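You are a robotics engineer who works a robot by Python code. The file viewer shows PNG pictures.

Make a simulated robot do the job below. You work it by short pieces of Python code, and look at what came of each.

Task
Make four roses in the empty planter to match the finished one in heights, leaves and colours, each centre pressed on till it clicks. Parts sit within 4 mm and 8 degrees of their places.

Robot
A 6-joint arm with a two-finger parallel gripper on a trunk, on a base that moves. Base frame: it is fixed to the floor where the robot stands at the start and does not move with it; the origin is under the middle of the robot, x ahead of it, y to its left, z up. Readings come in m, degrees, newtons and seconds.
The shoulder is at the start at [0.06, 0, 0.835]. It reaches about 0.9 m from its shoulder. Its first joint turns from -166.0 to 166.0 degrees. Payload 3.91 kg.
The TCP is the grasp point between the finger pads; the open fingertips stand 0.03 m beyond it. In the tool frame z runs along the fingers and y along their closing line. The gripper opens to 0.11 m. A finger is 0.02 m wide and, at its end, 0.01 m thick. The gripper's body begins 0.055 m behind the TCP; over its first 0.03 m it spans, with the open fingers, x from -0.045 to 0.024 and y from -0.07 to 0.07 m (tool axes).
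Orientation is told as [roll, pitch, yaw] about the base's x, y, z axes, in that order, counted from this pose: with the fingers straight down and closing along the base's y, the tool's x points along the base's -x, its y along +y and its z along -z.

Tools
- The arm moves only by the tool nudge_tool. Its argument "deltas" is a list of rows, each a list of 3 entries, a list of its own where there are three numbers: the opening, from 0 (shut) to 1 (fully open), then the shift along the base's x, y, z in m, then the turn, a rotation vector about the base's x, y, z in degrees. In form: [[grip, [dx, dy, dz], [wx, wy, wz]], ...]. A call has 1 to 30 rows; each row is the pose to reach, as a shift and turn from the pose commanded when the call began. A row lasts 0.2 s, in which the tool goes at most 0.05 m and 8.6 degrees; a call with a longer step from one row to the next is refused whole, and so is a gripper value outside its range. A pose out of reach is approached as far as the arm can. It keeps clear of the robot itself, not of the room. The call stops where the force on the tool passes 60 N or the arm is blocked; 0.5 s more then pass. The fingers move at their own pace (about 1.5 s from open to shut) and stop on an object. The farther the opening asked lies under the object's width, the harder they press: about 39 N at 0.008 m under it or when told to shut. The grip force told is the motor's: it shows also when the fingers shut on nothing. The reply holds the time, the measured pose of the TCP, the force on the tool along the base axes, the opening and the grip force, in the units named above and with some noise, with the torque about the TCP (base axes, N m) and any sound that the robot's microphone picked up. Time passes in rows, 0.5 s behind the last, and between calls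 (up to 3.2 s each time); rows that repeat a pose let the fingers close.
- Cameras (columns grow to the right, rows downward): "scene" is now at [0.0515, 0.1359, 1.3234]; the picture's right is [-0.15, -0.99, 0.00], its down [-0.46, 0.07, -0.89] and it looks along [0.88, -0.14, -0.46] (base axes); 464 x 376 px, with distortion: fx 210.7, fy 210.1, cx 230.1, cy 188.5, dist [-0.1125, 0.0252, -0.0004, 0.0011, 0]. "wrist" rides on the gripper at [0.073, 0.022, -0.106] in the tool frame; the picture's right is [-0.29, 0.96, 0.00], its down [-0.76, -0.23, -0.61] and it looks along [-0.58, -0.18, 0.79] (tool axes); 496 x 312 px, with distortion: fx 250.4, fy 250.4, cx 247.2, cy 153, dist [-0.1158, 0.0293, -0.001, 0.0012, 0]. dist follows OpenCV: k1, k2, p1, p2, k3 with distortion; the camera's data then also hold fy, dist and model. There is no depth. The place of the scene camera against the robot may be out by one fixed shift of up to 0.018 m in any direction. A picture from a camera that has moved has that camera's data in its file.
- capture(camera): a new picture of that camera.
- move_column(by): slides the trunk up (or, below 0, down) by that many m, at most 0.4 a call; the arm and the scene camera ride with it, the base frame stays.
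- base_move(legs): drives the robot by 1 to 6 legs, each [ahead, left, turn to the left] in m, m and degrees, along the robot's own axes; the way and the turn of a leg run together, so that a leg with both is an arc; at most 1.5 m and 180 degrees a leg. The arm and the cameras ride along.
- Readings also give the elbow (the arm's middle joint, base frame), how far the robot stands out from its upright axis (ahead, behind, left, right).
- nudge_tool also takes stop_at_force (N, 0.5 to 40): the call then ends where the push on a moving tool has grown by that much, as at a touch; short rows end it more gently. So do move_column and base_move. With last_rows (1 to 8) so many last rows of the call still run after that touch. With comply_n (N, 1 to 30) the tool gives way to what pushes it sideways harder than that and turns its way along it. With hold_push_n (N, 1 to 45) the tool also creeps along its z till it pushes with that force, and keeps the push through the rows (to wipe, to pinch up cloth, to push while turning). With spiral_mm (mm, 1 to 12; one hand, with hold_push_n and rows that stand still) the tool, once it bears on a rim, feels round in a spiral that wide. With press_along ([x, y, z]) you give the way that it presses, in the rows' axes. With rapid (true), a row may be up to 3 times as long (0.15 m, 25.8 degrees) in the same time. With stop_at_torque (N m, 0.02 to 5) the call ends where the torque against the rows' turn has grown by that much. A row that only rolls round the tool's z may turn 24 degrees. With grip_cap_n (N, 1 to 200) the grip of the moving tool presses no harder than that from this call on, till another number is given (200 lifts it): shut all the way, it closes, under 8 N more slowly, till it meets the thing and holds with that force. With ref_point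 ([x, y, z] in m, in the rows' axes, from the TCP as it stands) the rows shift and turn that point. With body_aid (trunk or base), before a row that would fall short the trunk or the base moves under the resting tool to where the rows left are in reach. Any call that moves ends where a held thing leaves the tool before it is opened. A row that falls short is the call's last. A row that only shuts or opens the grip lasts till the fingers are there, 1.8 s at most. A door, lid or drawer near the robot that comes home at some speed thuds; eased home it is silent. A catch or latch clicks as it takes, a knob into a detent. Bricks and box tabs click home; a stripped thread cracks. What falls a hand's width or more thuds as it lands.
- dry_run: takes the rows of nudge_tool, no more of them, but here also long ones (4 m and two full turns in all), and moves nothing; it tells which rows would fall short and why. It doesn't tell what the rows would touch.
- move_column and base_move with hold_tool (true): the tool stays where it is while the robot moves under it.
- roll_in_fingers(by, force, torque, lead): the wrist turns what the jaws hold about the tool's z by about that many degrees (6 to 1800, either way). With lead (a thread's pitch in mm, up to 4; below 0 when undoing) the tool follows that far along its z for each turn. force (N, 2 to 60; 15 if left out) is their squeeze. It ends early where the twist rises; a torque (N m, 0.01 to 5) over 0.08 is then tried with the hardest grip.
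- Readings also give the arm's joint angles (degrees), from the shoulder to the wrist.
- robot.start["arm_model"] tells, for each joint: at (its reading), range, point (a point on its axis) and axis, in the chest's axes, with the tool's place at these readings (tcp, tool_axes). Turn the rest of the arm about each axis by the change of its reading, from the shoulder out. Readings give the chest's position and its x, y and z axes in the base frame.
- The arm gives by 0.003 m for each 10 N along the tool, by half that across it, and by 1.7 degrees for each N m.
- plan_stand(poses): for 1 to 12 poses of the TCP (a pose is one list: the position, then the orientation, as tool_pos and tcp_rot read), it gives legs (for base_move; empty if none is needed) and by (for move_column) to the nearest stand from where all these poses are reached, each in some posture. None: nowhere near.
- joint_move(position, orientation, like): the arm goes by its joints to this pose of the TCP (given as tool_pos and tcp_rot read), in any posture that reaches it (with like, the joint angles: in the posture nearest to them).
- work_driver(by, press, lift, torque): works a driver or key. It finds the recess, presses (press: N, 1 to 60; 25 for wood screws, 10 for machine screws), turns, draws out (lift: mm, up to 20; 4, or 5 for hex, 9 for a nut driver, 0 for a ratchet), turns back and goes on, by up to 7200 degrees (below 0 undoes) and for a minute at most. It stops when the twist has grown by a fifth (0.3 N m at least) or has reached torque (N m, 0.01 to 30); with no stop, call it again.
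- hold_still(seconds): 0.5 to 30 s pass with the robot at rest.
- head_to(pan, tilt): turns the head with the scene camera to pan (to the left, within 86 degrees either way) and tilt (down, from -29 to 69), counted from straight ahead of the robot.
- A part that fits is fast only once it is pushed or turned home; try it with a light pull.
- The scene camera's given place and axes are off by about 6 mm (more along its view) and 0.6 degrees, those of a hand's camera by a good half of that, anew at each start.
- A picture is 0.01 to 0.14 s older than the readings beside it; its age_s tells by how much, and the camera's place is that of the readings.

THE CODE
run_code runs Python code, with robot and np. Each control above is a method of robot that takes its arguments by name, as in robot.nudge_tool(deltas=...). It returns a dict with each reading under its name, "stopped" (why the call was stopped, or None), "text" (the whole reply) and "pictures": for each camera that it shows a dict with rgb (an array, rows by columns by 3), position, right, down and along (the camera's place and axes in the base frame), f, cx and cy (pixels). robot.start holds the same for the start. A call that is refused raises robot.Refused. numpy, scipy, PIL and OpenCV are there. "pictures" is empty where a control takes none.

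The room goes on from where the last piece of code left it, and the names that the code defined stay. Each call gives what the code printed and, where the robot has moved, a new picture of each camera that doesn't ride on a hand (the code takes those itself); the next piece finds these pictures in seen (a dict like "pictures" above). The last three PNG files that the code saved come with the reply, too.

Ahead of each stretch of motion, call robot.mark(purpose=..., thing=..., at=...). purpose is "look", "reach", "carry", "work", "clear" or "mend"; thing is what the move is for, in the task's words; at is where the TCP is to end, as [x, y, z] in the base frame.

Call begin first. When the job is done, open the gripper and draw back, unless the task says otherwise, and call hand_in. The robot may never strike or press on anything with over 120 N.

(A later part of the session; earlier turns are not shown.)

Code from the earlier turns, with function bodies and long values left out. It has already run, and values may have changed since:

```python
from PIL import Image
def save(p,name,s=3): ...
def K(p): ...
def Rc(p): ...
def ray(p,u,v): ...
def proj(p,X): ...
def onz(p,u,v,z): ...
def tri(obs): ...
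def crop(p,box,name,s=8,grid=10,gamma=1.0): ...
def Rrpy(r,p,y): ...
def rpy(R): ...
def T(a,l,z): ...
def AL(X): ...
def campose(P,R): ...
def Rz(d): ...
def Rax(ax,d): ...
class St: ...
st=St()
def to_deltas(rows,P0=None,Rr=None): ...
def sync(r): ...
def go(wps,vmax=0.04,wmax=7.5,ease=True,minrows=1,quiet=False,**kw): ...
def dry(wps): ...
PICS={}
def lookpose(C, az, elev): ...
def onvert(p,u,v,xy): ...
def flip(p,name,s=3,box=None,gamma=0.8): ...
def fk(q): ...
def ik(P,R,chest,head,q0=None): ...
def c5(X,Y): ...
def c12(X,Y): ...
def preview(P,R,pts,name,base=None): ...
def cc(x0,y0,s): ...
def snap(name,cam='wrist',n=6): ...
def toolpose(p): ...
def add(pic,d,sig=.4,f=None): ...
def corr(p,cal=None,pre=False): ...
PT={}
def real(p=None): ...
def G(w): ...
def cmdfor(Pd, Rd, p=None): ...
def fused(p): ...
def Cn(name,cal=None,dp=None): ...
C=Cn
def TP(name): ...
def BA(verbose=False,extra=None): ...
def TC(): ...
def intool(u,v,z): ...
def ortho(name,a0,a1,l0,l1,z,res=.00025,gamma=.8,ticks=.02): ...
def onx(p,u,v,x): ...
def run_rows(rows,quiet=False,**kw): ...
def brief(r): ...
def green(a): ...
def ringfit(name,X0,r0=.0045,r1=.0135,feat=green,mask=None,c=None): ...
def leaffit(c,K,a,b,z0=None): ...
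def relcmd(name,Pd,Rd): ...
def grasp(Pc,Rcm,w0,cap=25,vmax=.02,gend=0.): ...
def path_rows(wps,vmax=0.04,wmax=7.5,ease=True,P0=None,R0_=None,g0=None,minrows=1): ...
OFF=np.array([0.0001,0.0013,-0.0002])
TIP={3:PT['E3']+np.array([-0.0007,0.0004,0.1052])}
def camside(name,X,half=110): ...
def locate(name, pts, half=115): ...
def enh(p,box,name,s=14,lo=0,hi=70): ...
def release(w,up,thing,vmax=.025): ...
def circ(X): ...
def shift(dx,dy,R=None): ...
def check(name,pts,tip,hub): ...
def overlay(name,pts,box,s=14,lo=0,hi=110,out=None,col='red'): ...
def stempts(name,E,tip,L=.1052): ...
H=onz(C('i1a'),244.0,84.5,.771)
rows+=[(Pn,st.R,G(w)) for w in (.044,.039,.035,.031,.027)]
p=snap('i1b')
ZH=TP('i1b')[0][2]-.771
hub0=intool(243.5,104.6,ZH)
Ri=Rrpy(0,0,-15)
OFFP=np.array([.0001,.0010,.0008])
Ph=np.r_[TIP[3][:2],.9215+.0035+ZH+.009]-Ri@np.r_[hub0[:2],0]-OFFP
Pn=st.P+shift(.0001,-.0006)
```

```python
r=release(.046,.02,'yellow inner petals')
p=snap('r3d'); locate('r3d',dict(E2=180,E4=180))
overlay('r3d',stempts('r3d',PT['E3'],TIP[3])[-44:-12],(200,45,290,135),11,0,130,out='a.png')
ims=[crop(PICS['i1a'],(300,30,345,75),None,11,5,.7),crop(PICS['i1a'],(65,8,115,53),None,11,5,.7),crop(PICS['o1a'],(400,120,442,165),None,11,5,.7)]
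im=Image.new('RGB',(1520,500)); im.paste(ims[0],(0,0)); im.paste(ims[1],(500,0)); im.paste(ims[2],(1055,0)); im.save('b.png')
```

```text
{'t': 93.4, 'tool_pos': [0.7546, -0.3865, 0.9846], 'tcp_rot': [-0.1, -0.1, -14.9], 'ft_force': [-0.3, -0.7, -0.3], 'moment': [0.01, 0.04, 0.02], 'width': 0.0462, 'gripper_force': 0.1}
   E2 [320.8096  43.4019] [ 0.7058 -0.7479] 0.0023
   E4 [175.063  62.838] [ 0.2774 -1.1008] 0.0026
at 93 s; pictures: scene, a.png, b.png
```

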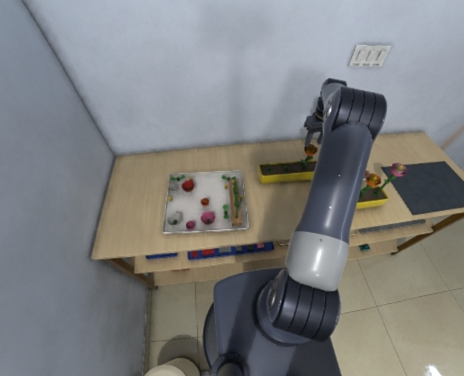

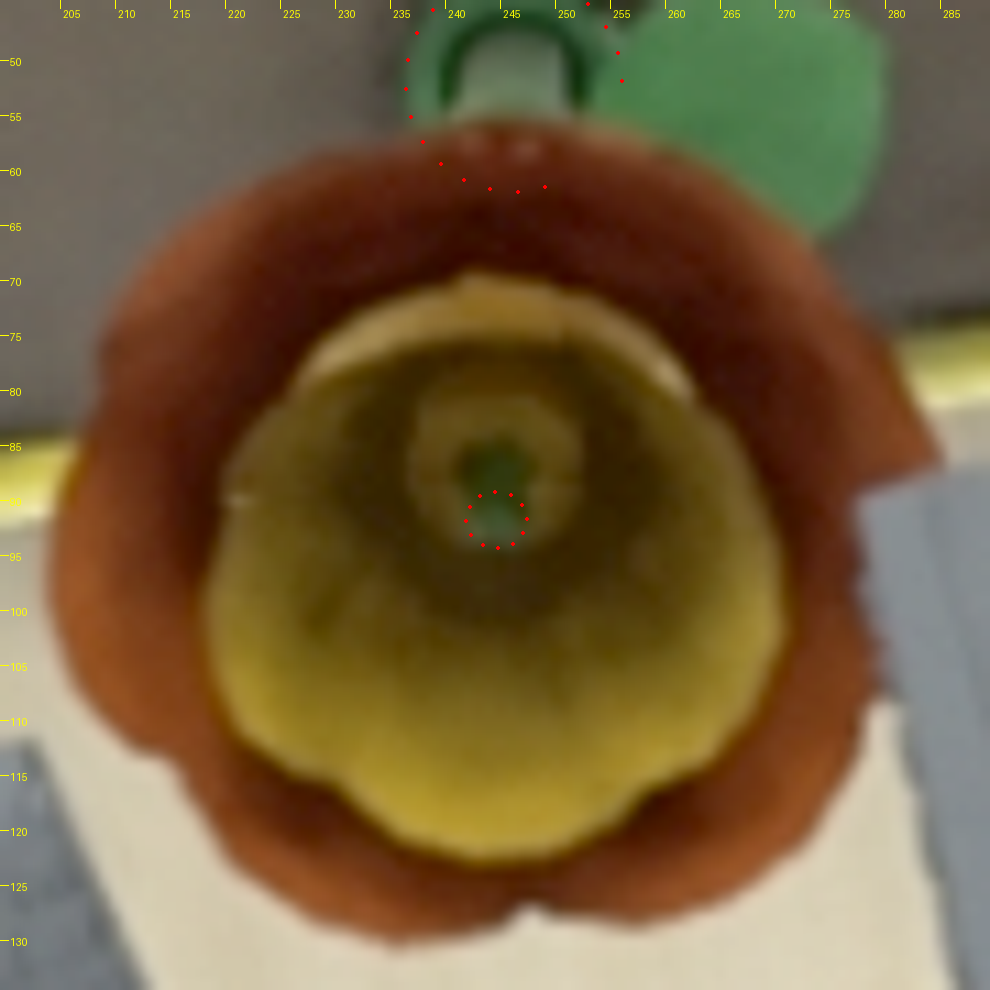

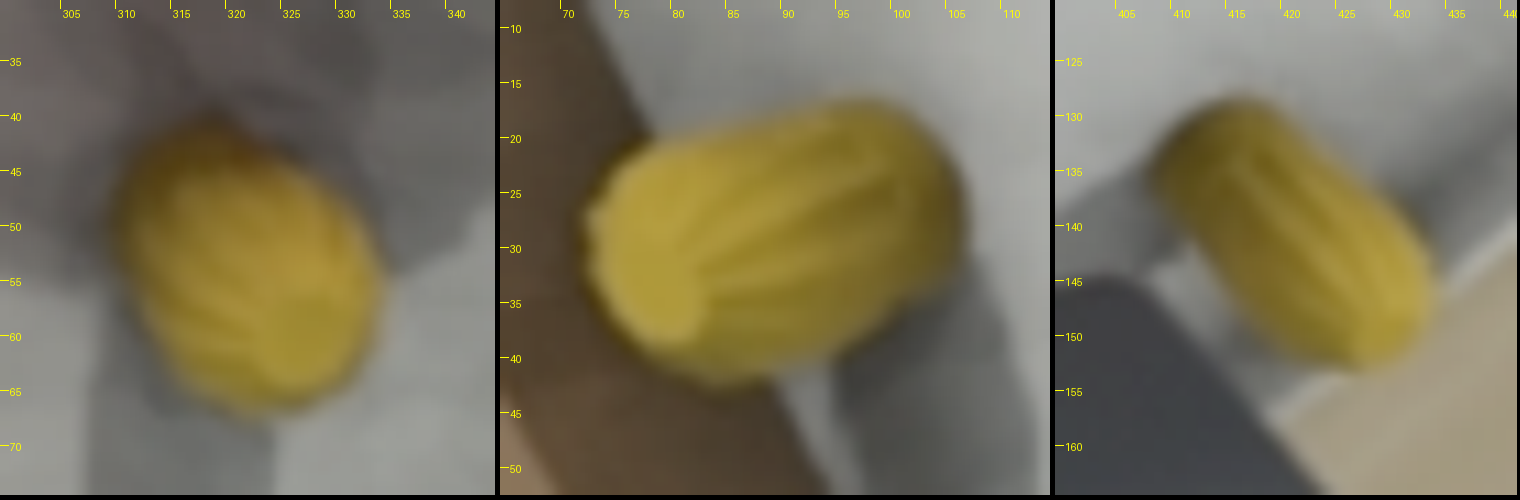

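```python
ims=[crop(PICS['o1a'],(138,10,178,50),None,10,5,.7),crop(PICS['g3d'],(245,65,280,100),None,11,5,.7),crop(PICS['mC'],(285,145,310,170),None,16,5,.7),crop(PICS['mC'],(243,22,270,54),None,12,5,.7)]
im=Image.new('RGB',(1540,400)); x=0
for q in ims: im.paste(q,(x,0)); x+=q.width+5
im.save('a.png')
X,e=tri([(C('i1a'),77.5,32),(C('g3d'),262.5,88.7),(C('o1a'),151,33)]); print('cM top',AL(X),e)
print('cM bottom',onvert(C('i1a'),99.5,26,X))
for z in (.788,.790,.792): print(z,AL(onz(C('o1a'),429,148.5,z)),AL(onz(C('mC'),297,163,z)),AL(onz(C('i1a'),327.3,59.3,z)),AL(onz(C('mC'),238.3,158,z)))
print('inner hub top',onvert(C('r3d'),244.6,87.2,TIP[3]))
```

```text
cM top [0.8056 0.3157 0.7905] [0.0002 0.0005 0.0006]
cM bottom (array([ 0.866 , -0.0399,  0.7621]), np.float64(0.001776578969180204))
0.788 [0.7689 0.5646 0.788 ] [0.769  0.5599 0.788 ] [0.8661 0.4714 0.788 ] [0.8663 0.4734 0.788 ]
0.79 [0.7686 0.5622 0.79  ] [0.7685 0.5564 0.79  ] [0.8653 0.4709 0.79  ] [0.8651 0.4704 0.79  ]
0.792 [0.7683 0.5598 0.792 ] [0.768  0.5528 0.792 ] [0.8646 0.4705 0.792 ] [0.8639 0.4675 0.792 ]
inner hub top (array([ 0.7536, -0.3838,  0.913 ]), np.float64(0.00015912059264939176))
at 93 s; pictures: a.png
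```

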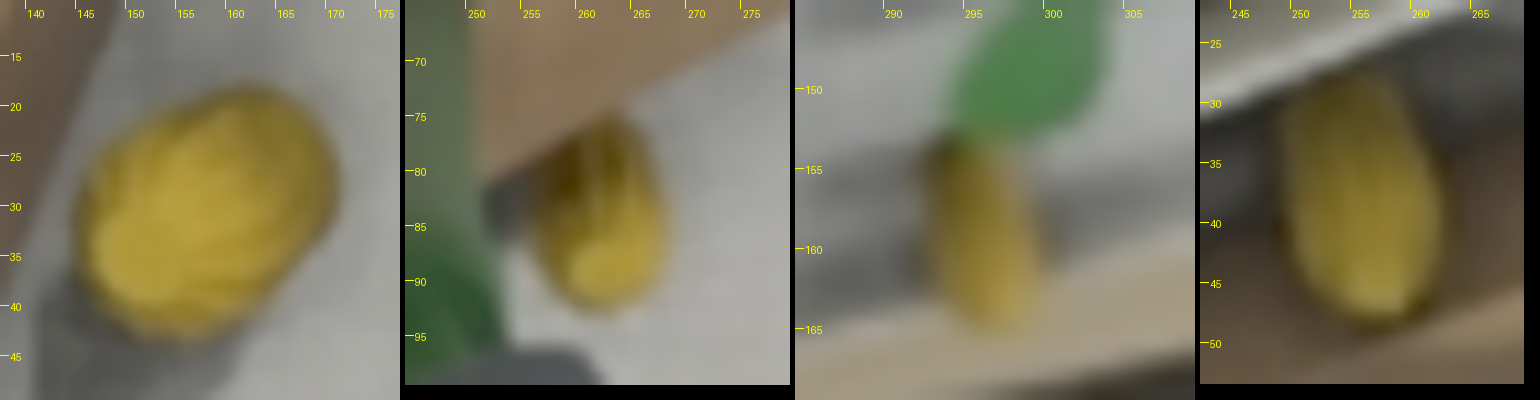

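```python
H=T(.7686,.5615,.7905)
robot.mark(purpose='reach',thing='yellow centre',at=list(np.r_[H[:2],.8115]))
r=go([(T(.84,.10,.995),None,G(.032)),(T(.81,.36,.965),None,None),(np.r_[H[:2],.89]-OFF+T(0,-.01,0),None,None),(np.r_[H[:2],.845]-OFF,None,None,.02)])
p=snap('c1a'); crop(p,(0,0,496,312),'c.png',3,20,.8); crop(p,(210,60,280,130),'a.png',12,5,.6); print(TP('c1a')[0]-st.P,proj(C('c1a'),[H,H-[0,0,.0285]]))
```

```text
{'t': 98.3, 'tool_pos': [0.9305, 0.1996, 0.8435], 'tcp_rot': [-0.2, -0.4, -14.9], 'ft_force': [-1.0, 0.3, -0.4], 'moment': [0.02, 0.0, 0.0], 'width': 0.0308, 'gripper_force': 0.0}
[ 0.0008  0.0008 -0.0011] [[244.3926  96.6699]
 [244.9876  81.2725]]
at 98 s; pictures: scene, c.png, a.png
```

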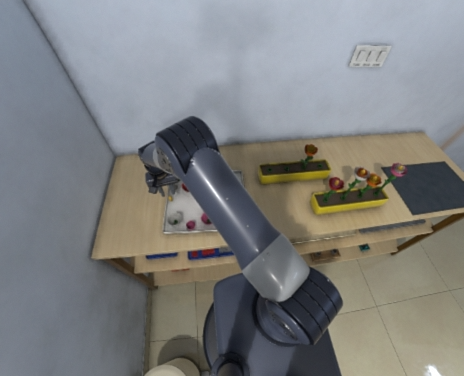

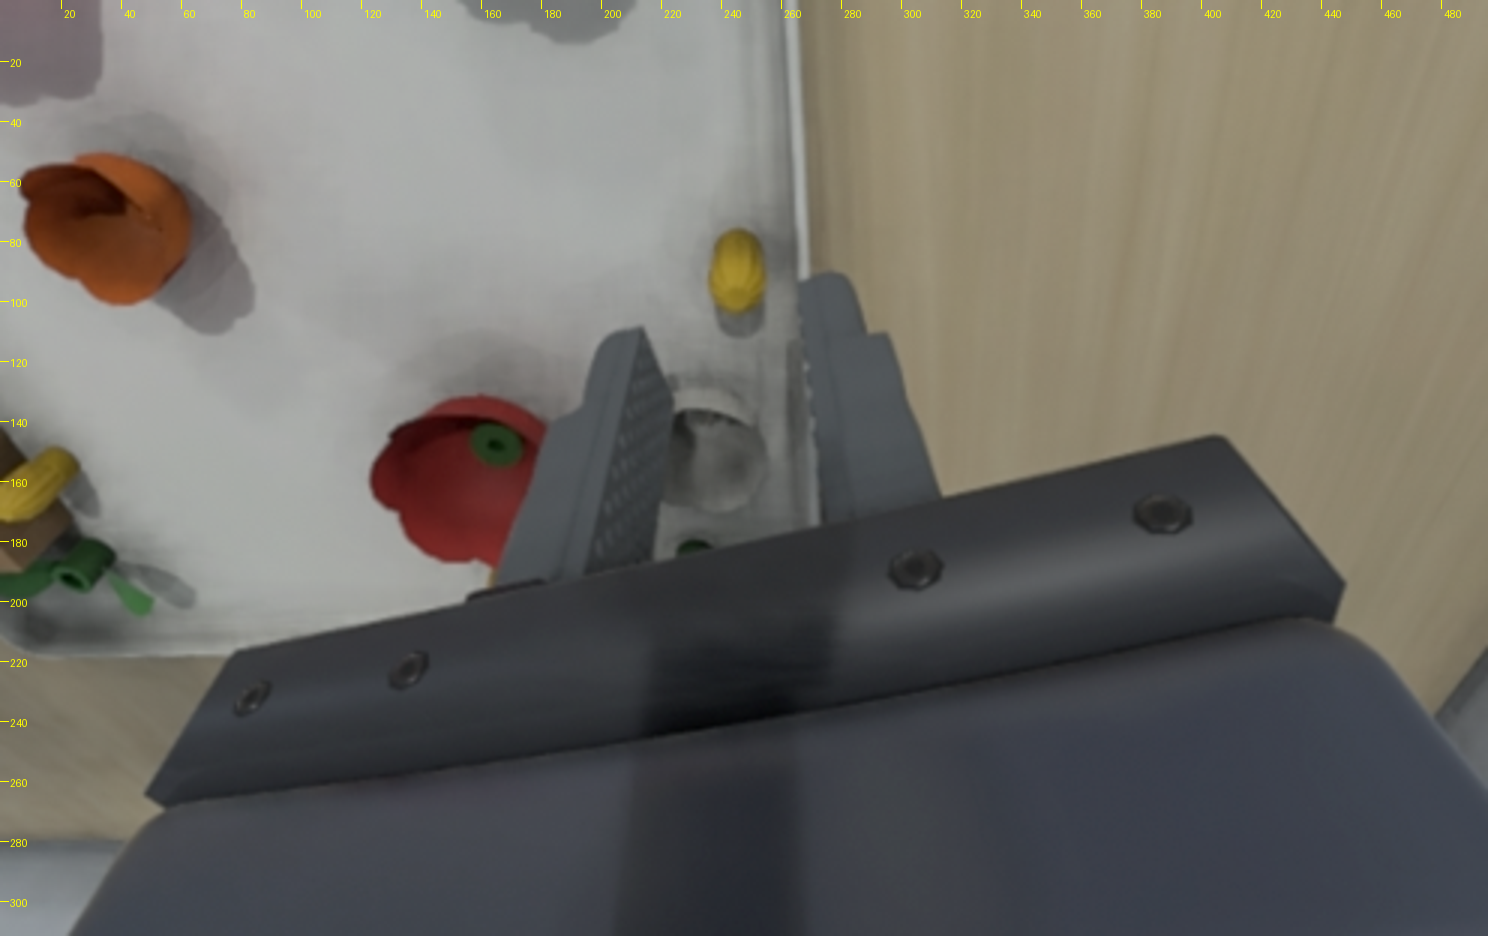

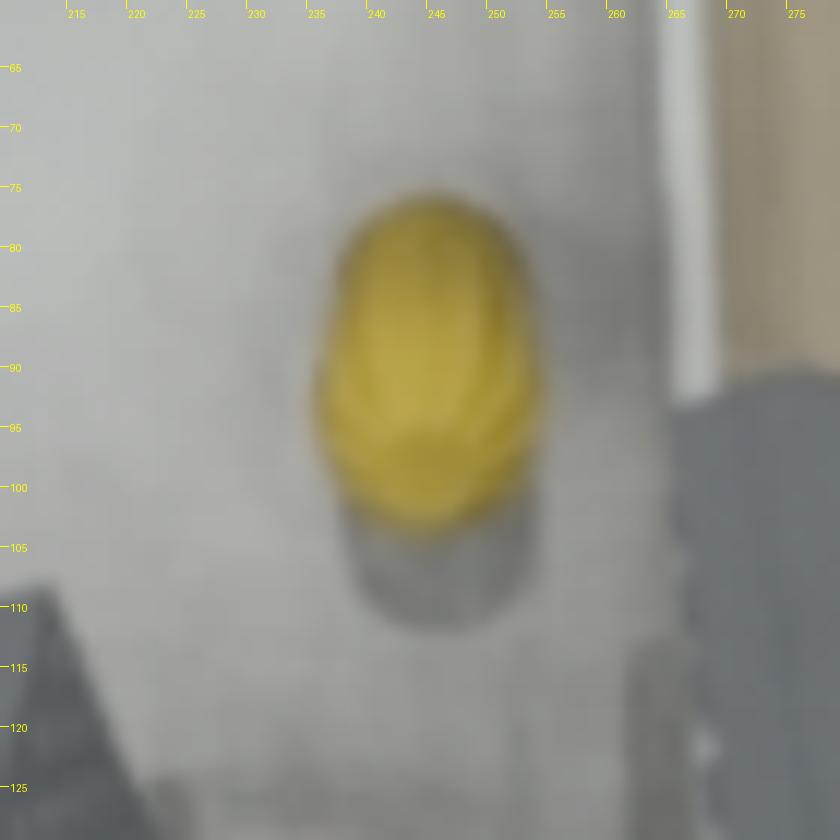

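```python
add('c1a',dict(h_io=(41.5,69.8)),3.0) if False else None
H=onz(C('c1a'),245.0,99.2,.7905); print(AL(H),proj(C('c1a'),H-[0,0,.0285]))
Pn=np.r_[H[:2],.8115]-np.array([.0004,.0010,-.0003])
rows=path_rows([(Pn,None,None)],vmax=.012)
rows+=[(Pn,st.R,G(w)) for w in (.024,.019,.015,.011,.005)]
r=run_rows(rows,grip_cap_n=7.5)
p=snap('c1b'); crop(p,(210,70,280,150),'a.png',12,5,.6); print(TP('c1b')[0]-st.P,TP('c1b')[0])
```

```text
[0.7706 0.5616 0.7905] [245.5201  83.5827]
{'t': 101.8, 'tool_pos': [0.933, 0.1987, 0.8119], 'tcp_rot': [0.0, 0.0, -15.0], 'ft_force': [-0.1, 0.4, -0.1], 'moment': [-0.02, -0.02, -0.02], 'width': 0.013, 'gripper_force': 9.3}
   ['mean force: [-0.01, 0.14, 0.1]']
[ 0.0008  0.0008 -0.0005] [0.9328 0.1995 0.8113]
at 102 s; pictures: scene, a.png
```

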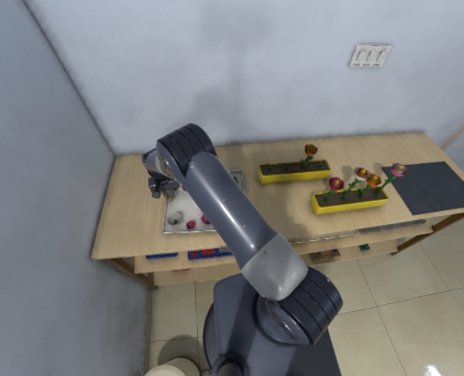

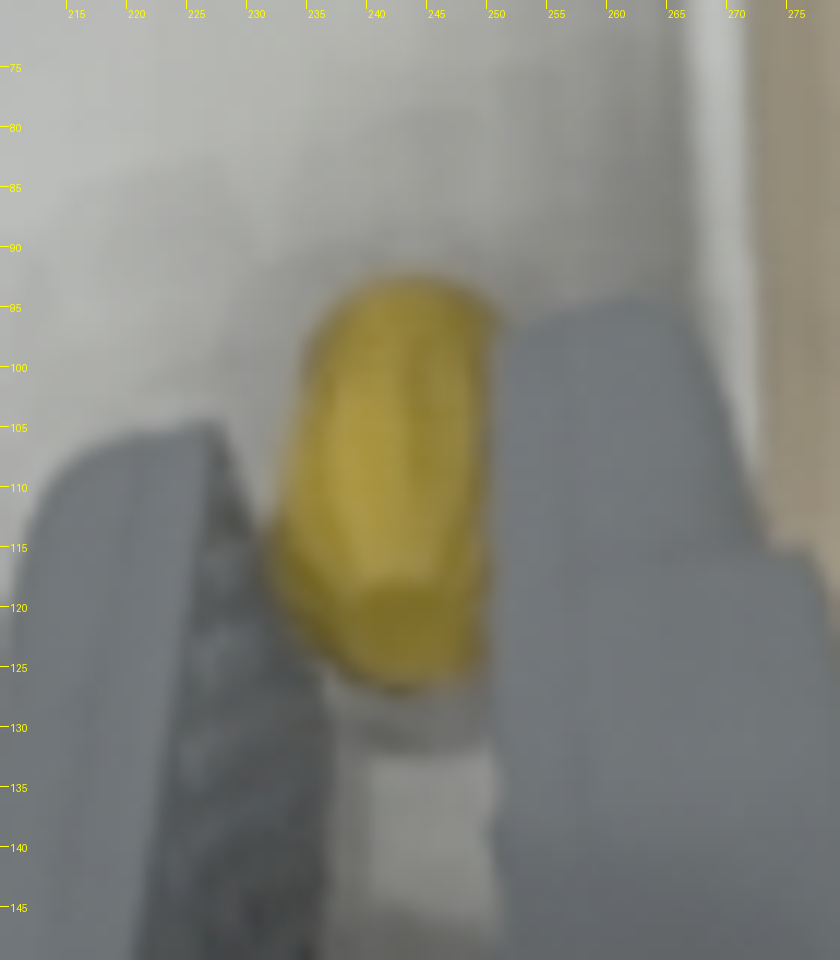

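```python
ZT=TP('c1b')[0][2]-.7905; top0=intool(243.2,122.3,ZT); e=intool(244.0,92.2,ZT+.0285); print(top0,e)
RB_=np.linalg.norm(onz(C('c1a'),245.6,75.5,.762)[:2]-H[:2]); print(RB_)
nrm=np.array([.961,.278,0]); hub0=e-RB_*nrm; print(hub0)
hub0=(hub0+np.r_[top0[:2],hub0[2]])/2
OFFP=np.array([.0002,.0015,-.0002])
Ph=np.r_[TIP[3][:2],.9215+.0035+ZT+.0285]-Ri@np.r_[hub0[:2],0]-OFFP
robot.mark(purpose='carry',thing='yellow centre onto third stem',at=list(np.r_[TIP[3][:2],.965]))
r=go([(st.P+[0,0,.05],None,None,.025),(T(.81,.38,.965),None,None),(T(.835,.16,1.0),None,None),(Ph+T(0,.02,.025),Ri,None),(Ph+[0,0,.012],Ri,None,.02),(Ph,Ri,None,.012)])
t=check('c1c',dict(E2=180,E4=180),TIP[3],hub0); crop(PICS['c1c'],(195,50,295,150),'a.png',10,5,.5)
```

```text
[-0.0002 -0.0002  0.0208] [0.0062 0.0018 0.0493]
0.006683778945255808
[-0.0002 -0.0001  0.0493]
{'t': 107.4, 'tool_pos': [0.7551, -0.3841, 0.9771], 'tcp_rot': [0.0, 0.0, -15.0], 'ft_force': [0.8, -0.5, 0.1], 'moment': [-0.01, 0.0, 0.03], 'width': 0.013, 'gripper_force': 9.6}
   E2 [321.7106  46.4822] [0.7593 0.1354] 0.0017
   E4 [172.4443  66.6159] [-0.1643 -0.631 ] 0.0064
tip in tool [ 0.0604 -0.5545 54.0717] off [ 0.278  -0.3989] [  0.1294  -0.0723 -15.0971] real-cmd [0.4749 1.7129 1.0763]
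at 107 s; pictures: scene, a.png
```

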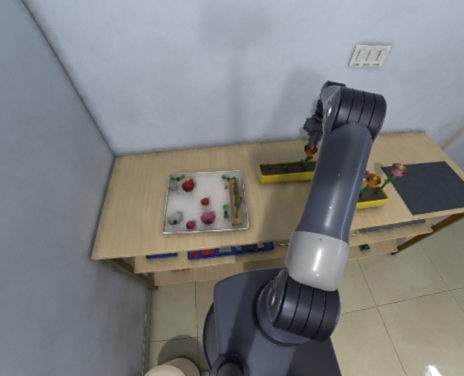

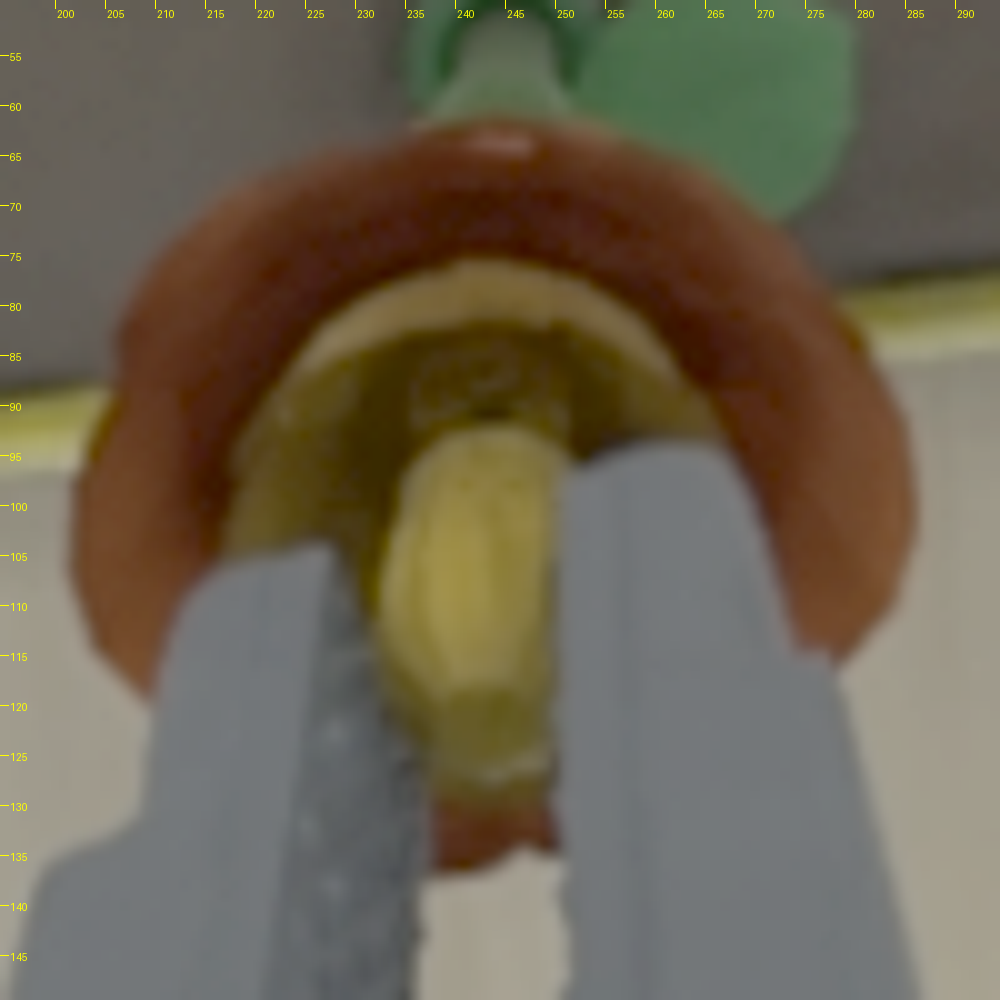

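```python
Pn=st.P+shift(.0001,-.0002)
r=go([(Pn-[0,0,.002],None,None,.002),(np.r_[Pn[:2],.961],None,None,.0012)],ease=False,stop_at_force=4)
t=check('c1d',dict(E2=180,E4=180),TIP[3],hub0); crop(PICS['c1d'],(195,50,295,150),'a.png',10,5,.5)
```

```text
{'t': 109.8, 'tool_pos': [0.7524, -0.3838, 0.9611], 'tcp_rot': [0.0, 0.0, -15.0], 'ft_force': [0.6, 0.1, 3.2], 'moment': [-0.01, -0.01, 0.0], 'width': 0.013, 'gripper_force': 10.2}
   E2 [325.1184  50.3162] [-0.7987 -0.0127] 0.003
   E4 [169.8695  71.1662] [-0.9454  0.1571] 0.003
tip in tool [-0.3648 -0.3356 40.2637] off [-0.1472 -0.18  ] [  0.0815  -0.0498 -15.0364] real-cmd [0.2044 1.8333 0.774 ]
at 110 s; pictures: scene, a.png
```

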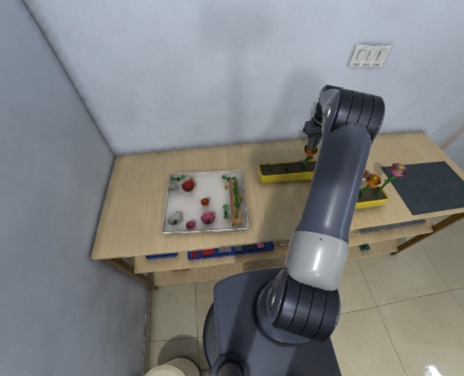

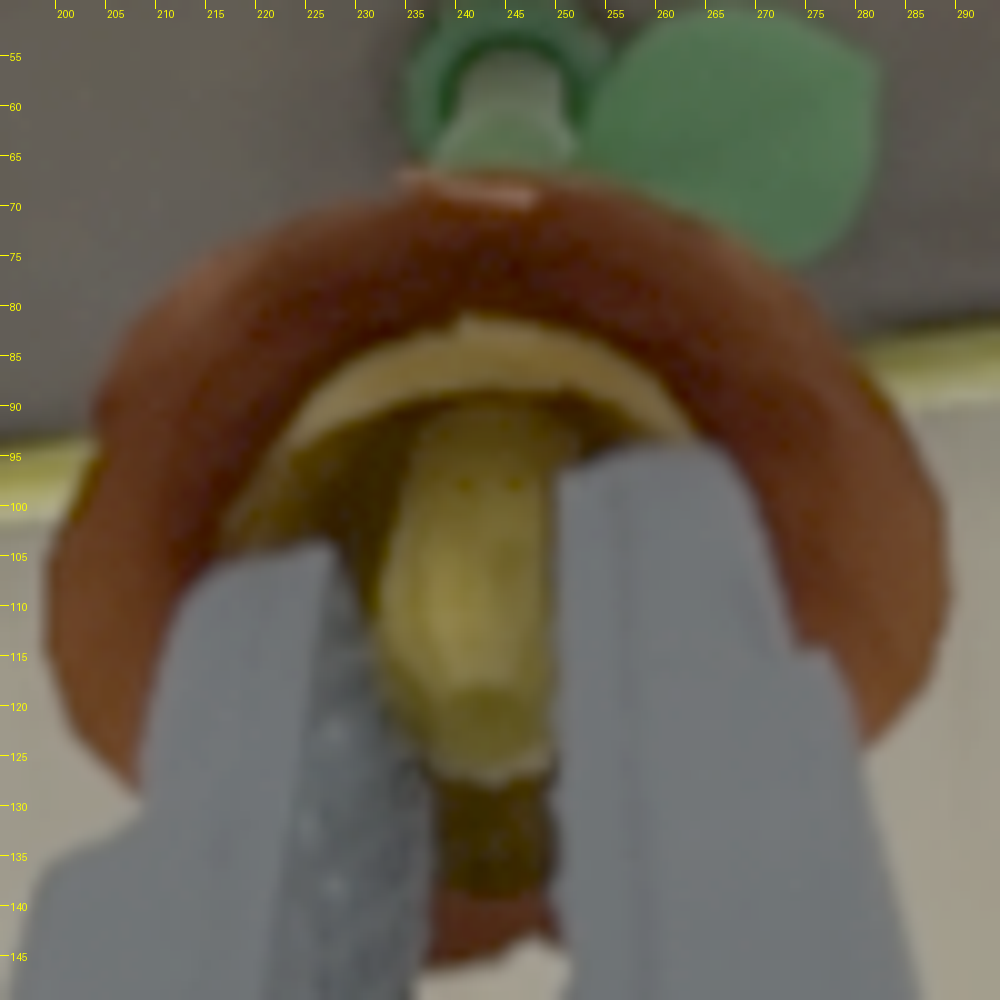

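```python
robot.mark(purpose='work',thing='press the centre till it clicks',at=list(np.r_[st.P[:2],.9705]))
P0=st.P.copy()
rows=[(P0+[0,0,.002],st.R,st.g),(P0+[0,0,.003],st.R,G(.019)),(P0+[0,0,.003],st.R,G(.019)),(P0+[0,0,.010],st.R,G(.019)),(P0+[0,0,.017],st.R,G(.019))]
r=run_rows(rows)
t=check('c1e',dict(E2=180,E4=180),TIP[3],hub0); crop(PICS['c1e'],(195,50,295,150),'a.png',10,5,.5)
print('top',onvert(C('c1e'),243.5,108,TIP[3]))
print(proj(C('c1e'),[np.r_[TIP[3][:2],z] for z in (.939,.941,.943,.945)]))
```

```text
{'t': 111.3, 'tool_pos': [0.7527, -0.3845, 0.9763], 'tcp_rot': [0.0, 0.0, -15.0], 'ft_force': [0.0, 0.3, -0.5], 'moment': [0.01, -0.03, 0.01], 'width': 0.0188, 'gripper_force': 0.0}
   E2 [322.0507  46.302 ] [-0.1618 -0.3359] 0.0022
   E4 [173.8109  66.3205] [-0.3158 -0.2293] 0.0039
tip in tool [-0.362   0.2893 55.1613] off [-0.1445  0.4449] [  0.1128  -0.0995 -15.0029] real-cmd [-0.027   1.1949 -1.3299]
top (array([ 0.7532, -0.3843,  0.9374]), np.float64(0.0007441399536492994))
[[244.6042 109.1598]
 [244.5651 110.6041]
 [244.5252 112.0782]
 [244.4845 113.5829]]
at 111 s; pictures: scene, a.png
```

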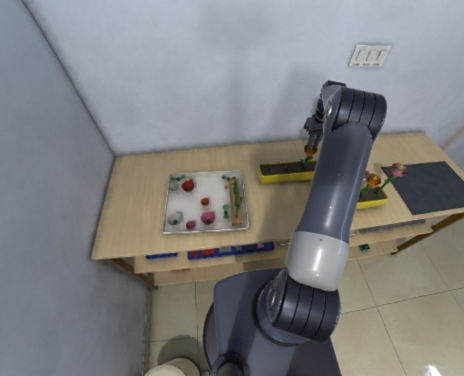

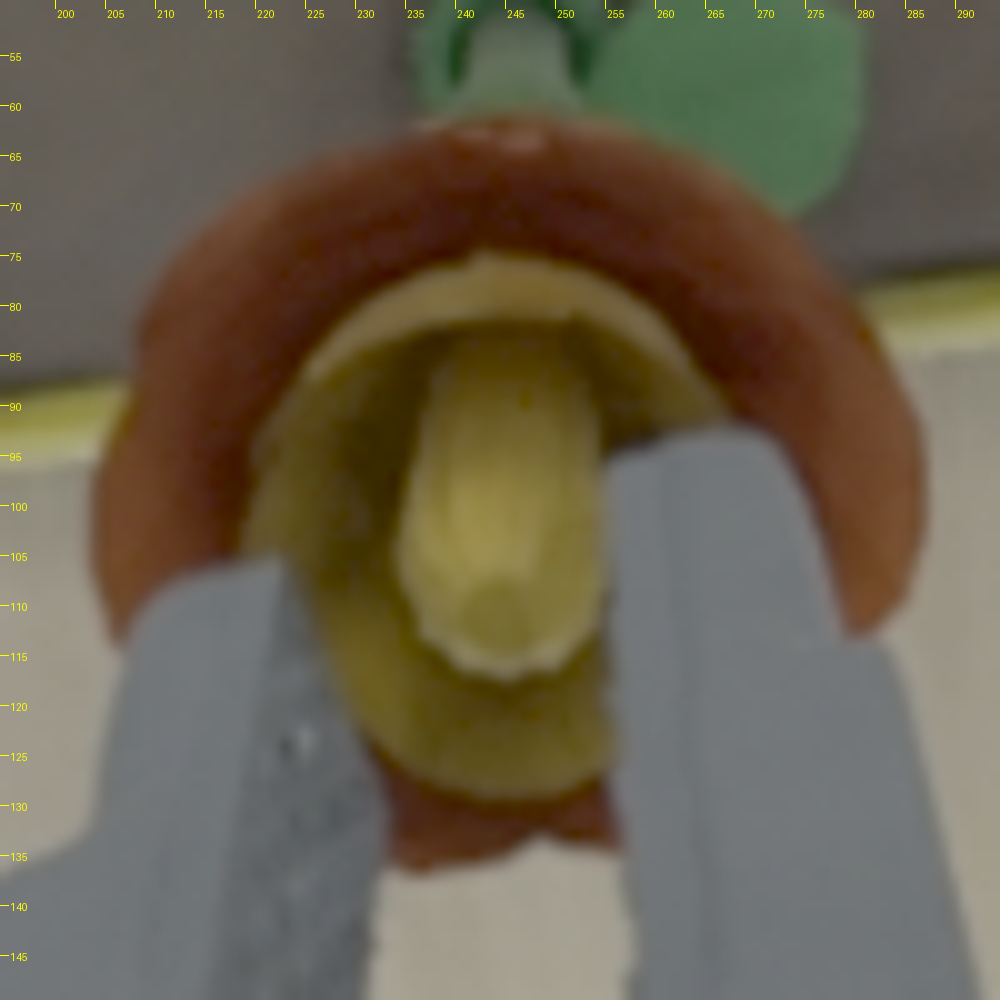

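```python
P0=st.P.copy()
r=run_rows([(P0,st.R,0.)],quiet=True,grip_cap_n=20)
r=go([(P0-[0,0,.016],None,None,.0015)],ease=False,stop_at_force=20)
print(r['text'])
```

```text
{'t': 115.4, 'tool_pos': [0.7541, -0.3844, 0.9728], 'tcp_rot': [-0.3, -0.9, -14.9], 'ft_force': [-0.8, 0.0, 3.7], 'moment': [0.0, 0.01, 0.0], 'width': 0.0002, 'gripper_force': 0.9}
   ['heard: snap', "stopped in row 11: the force on the tool changed by as much as was asked; the commanded pose now lies on the row's line, as far along as the tool got"]
t: 115.4
tool_pos: [0.7541, -0.3844, 0.9728]
tcp_rot: [-0.3, -0.9, -14.9]
ft_force: [-0.8, 0.0, 3.7]
moment: [0.0, 0.01, 0.0]
width: 0.0002
gripper_force: 0.9
joint angles: [25.1, 60.5, 0.0, 45.5, 0.2, 73.2, -34.4]
elbow: [0.545, -0.1451, 1.3003]
joints allow a turn about the tool's z of: [200.0, -130.0]
trunk travel left (down, up): [-0.535, 0.055]
robot x, y, heading: [0.2952, 0.1129, -24.3]
stands out: [0.672, 0.296, 0.296, 0.322]
chest position: [0.2944, 0.1088, 1.0943]
chest axes: [[0.9122, -0.4097, -0.001], [0.4097, 0.9122, 0.0001], [0.0008, -0.0005, 1.0]]
head pan, tilt: [-6.0, 54.9]
heard: snap
stopped in row 11: the force on the tool changed by as much as was asked; the commanded pose now lies on the row's line, as far along as the tool got
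at 115 s; pictures: scene
```

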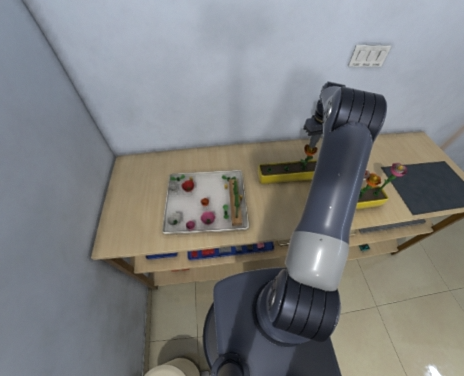

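```python
robot.mark(purpose='clear',thing='third rose',at=list(st.P+[0,0,.035]))
r=go([(st.P+[0,0,.008],None,0.),(st.P+[0,0,.035],None,G(.028))],vmax=.015)
t=check('c1f',dict(E2=180,E4=180),TIP[3],hub0); crop(PICS['c1f'],(195,25,295,125),'a.png',10,5,.5)
print(proj(C('c1f'),[np.r_[TIP[3][:2],z] for z in (.939,.941,.943,.945)]))
s=snap('s6','scene'); crop(s,(270,125,340,190),'b.png',12,10,.7)
```

```text
{'t': 117.1, 'tool_pos': [0.7532, -0.385, 1.0066], 'tcp_rot': [0.0, 0.1, -15.0], 'ft_force': [0.3, 0.3, 0.0], 'moment': [-0.01, -0.01, -0.01], 'width': 0.0281, 'gripper_force': 0.1}
   E2 [316.3696  39.6326] [0.3995 0.3995] 0.0029
   E4 [180.4487  58.1231] [0.1066 0.2813] 0.0019
tip in tool [-0.4236  0.9648 85.0218] off [-0.206   1.1205] [  0.1472  -0.0978 -14.9665] real-cmd [-0.3368  0.4645 -1.2716]
[[246.1067  90.4897]
 [246.0871  91.5751]
 [246.0671  92.6802]
 [246.0468  93.8054]]
at 117 s; pictures: scene, a.png, b.png
```

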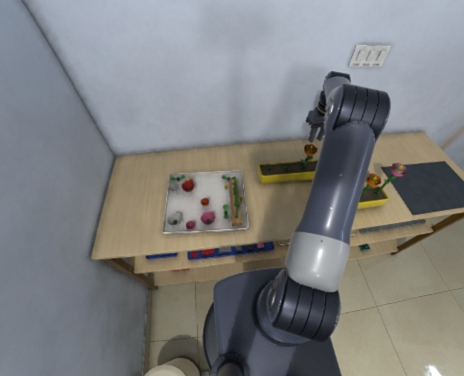

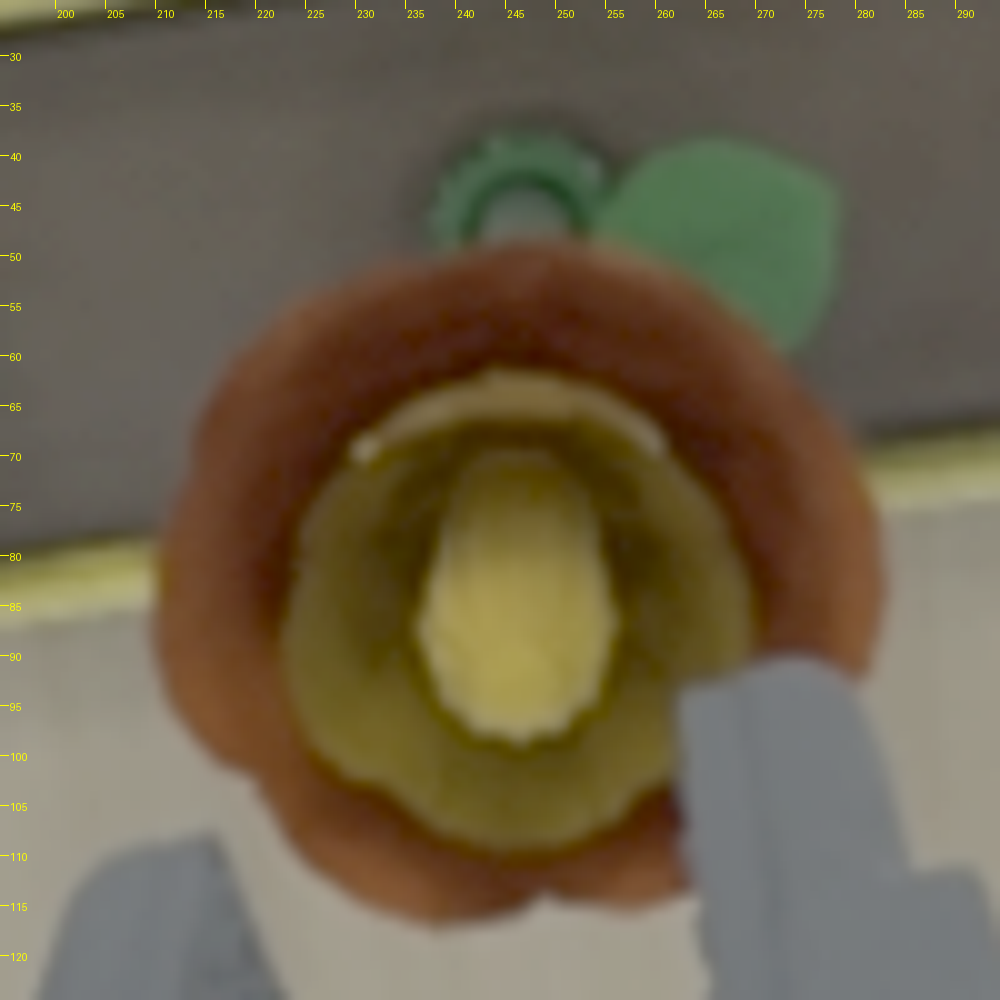

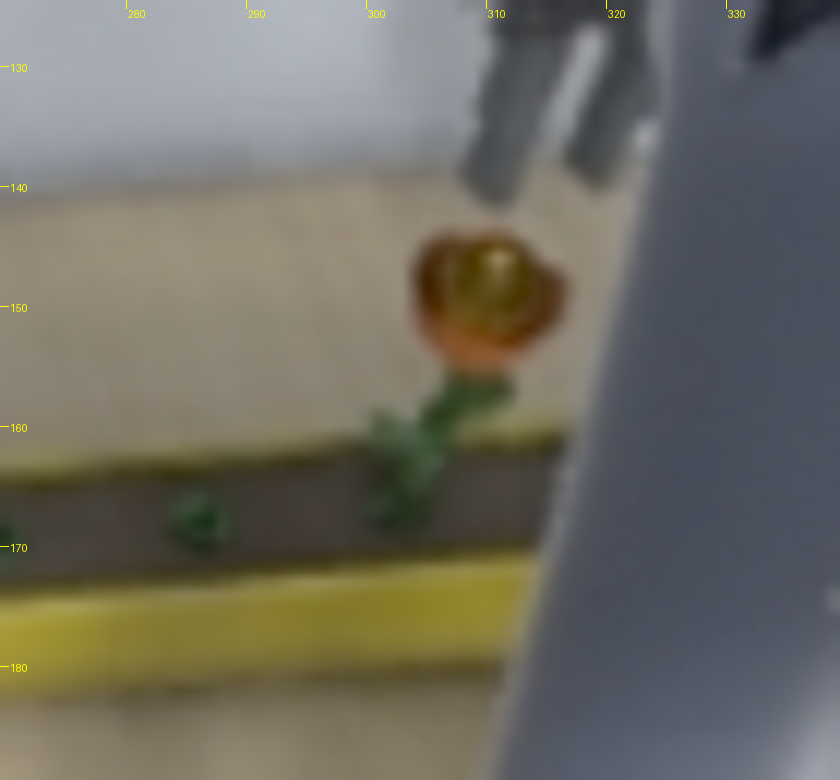

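```python
S=(PT['t2']+PT['b2'])/2; Rg=Rrpy(0,0,-35)
OFF=np.array([.0002,.0012,0])
robot.mark(purpose='reach',thing='short stem',at=list(np.r_[S[:2],.888]))
r=go([(np.r_[S[:2],.995]+T(.012,-.05,0),Rrpy(0,0,-33),None),(np.r_[S[:2],.965]-OFF,Rg,None,.03),(np.r_[S[:2],.935]-OFF,Rg,None,.02)])
p=snap('g2a'); crop(p,(150,0,340,150),'a.png',7,10,.7); print(proj(C('g2a'),[PT['t2'],PT['b2'],PT['b3']]),TP('g2a')[0]-st.P)
```

```text
{'t': 120.7, 'tool_pos': [0.8022, -0.0444, 0.9345], 'tcp_rot': [-0.4, -0.2, -35.0], 'ft_force': [-0.1, 0.5, 0.0], 'moment': [0.0, 0.0, -0.02], 'width': 0.0281, 'gripper_force': 0.1}
[[241.3805 114.295 ]
 [244.9403  59.5318]
 [266.2544 104.7088]] [ 0.0014  0.0022 -0.001 ]
at 121 s; pictures: scene, a.png
```

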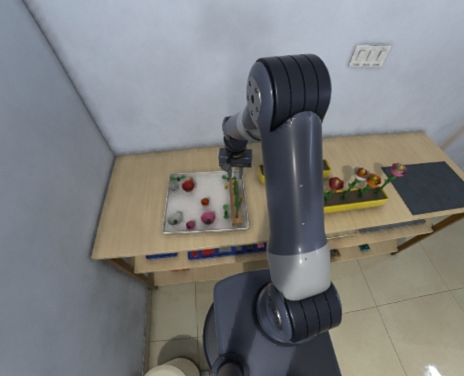

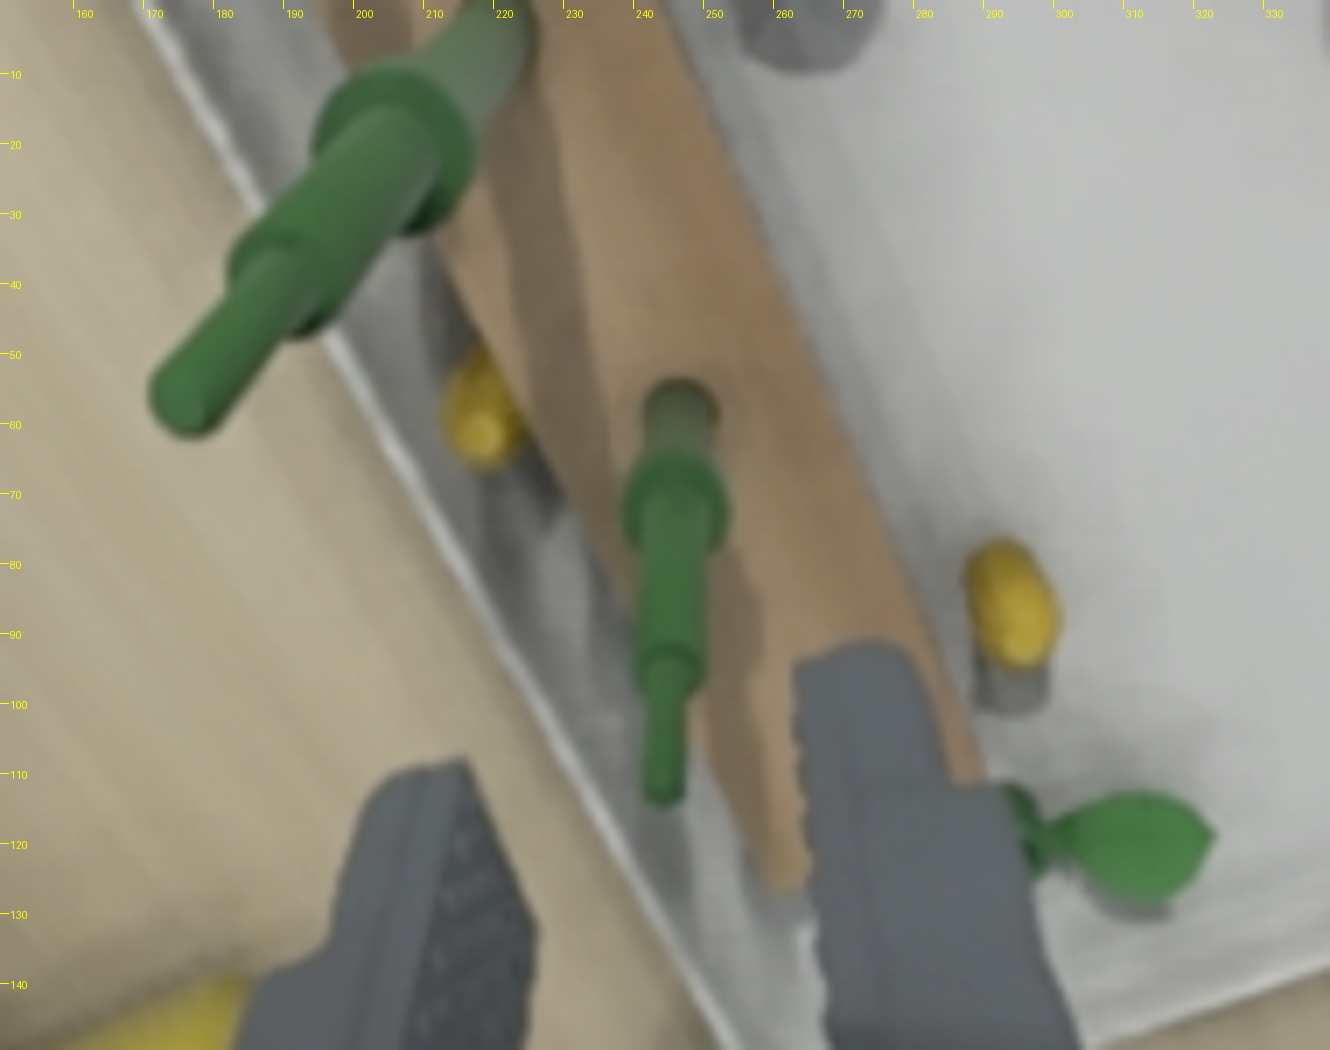

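```python
add('g2a',dict(t2=(244.3,112.2),b2=(246.7,58.7),cMt=(295.3,91.8)),.35)
add('i1a',dict(cMt=(77.5,32)),.5); add('g3d',dict(cMt=(262.5,88.7)),.5); add('o1a',dict(cMt=(151,33)),.5)
add('g2a',dict(cRt=(218.3,61.8)),.4); add('mC',dict(cRt=(257.3,45.5)),.6)
BA()
P,R=TP('g2a'); a=R.T@(PT['t2']-P); b=R.T@(PT['b2']-P); print(a,b,P-st.P,AL(PT['cRt']),AL(PT['cMt']),AL(onz(C('g2a'),176.3,56.5,.9533)))
x=.7*a+.3*b
Pn=st.P+shift(x[0],x[1]); Pn[2]=.8885
rows=path_rows([(Pn,None,None)],vmax=.016)
rows+=[(Pn,st.R,G(w)) for w in (.02,.013,.006,0)]
r=run_rows(rows,grip_cap_n=20)
p=snap('g2b'); crop(p,(205,50,285,170),'a.png',8,5,.6); print(TP('g2b')[0])
```

```text
rms 0.485 w [ 0.1465 -0.3646 -0.0387] [ 4.3062  2.1514 -1.985 ] sd [0.0989 0.0751 0.0743] [0.2624 0.4454 0.6643] fing [-0.2185  0.7553 -0.1107]
[0.0004 0.0004 0.0318] [0.0008 0.001  0.1438] [ 0.0009  0.0017 -0.001 ] [0.7398 0.2597 0.7915] [0.8058 0.3157 0.7904] [0.6961 0.2894 0.9533]
{'t': 123.5, 'tool_pos': [0.8013, -0.0449, 0.8876], 'tcp_rot': [-0.1, -0.2, -34.9], 'ft_force': [0.5, 0.9, 0.9], 'moment': [0.02, -0.08, -0.02], 'width': 0.0066, 'gripper_force': 26.3}
   ['mean force: [0.35, 0.21, 0.58]']
[ 0.8012 -0.045   0.8874]
at 124 s; pictures: scene, a.png
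```

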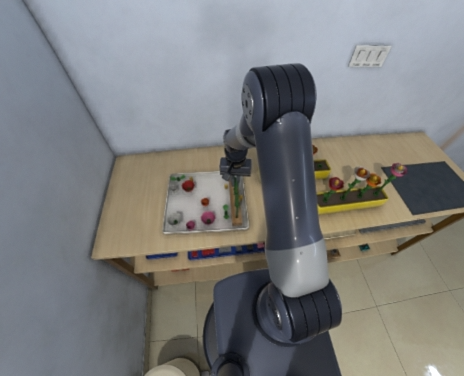

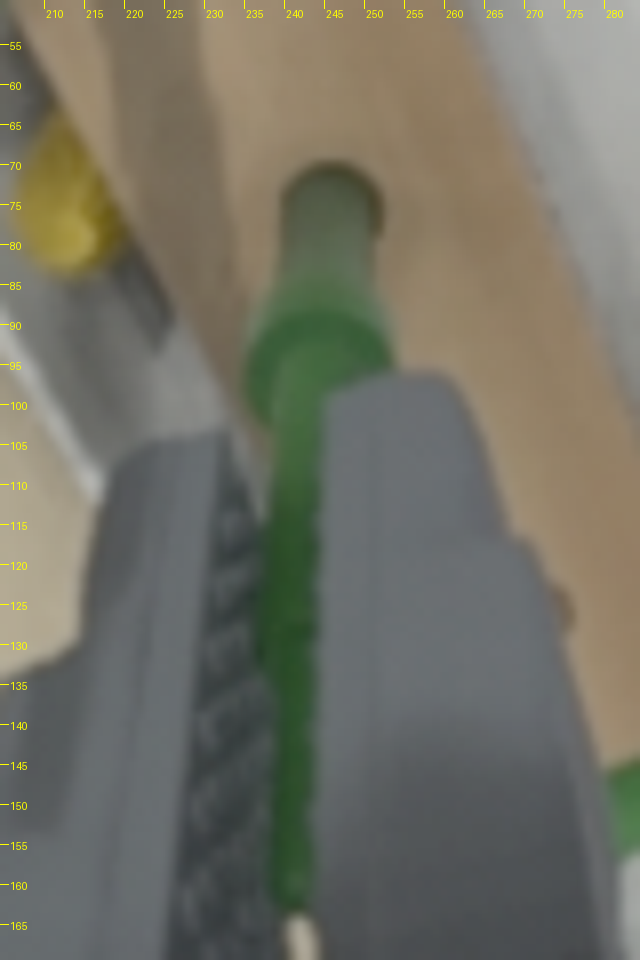

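```python
E=PT['E1']; Rw=Rrpy(0,0,-12)
robot.mark(purpose='carry',thing='short stem to first socket',at=list(np.r_[E[:2],.907]))
Ph=np.r_[E[:2],.953]-OFF
r=go([(st.P+[0,0,.045],None,None,.013),(st.P+T(.015,-.02,.095),Rrpy(0,0,-32),None,.03),(Ph+T(-.01,.025,.025),Rrpy(0,0,-14),None,.035),(Ph,Rw,None,.015)])
p=snap('p1a'); crop(p,(220,40,270,110),'b.png',14,5,.7)
locate('p1a',dict(E1=110,E2=180)); P,R=TP('p1a'); print('socket in tool',R.T@(E-P),rpy(R),P-st.P)
```

```text
{'t': 127.0, 'tool_pos': [0.8187, -0.2402, 0.9526], 'tcp_rot': [-0.1, -0.2, -12.2], 'ft_force': [-0.1, 1.0, 0.7], 'moment': [-0.01, -0.03, -0.01], 'width': 0.0065, 'gripper_force': 26.2}
   E1 [246.7102  62.2461] [ 0.4615 -0.4413] 0.0016
   E2 [167.4856  70.2336] [ 0.0072 -0.5081] 0.0022
socket in tool [-0.0002  0.0008  0.1364] [  0.034   -0.2226 -12.1433] [-0.0007  0.0005 -0.0009]
at 127 s; pictures: scene, b.png
```

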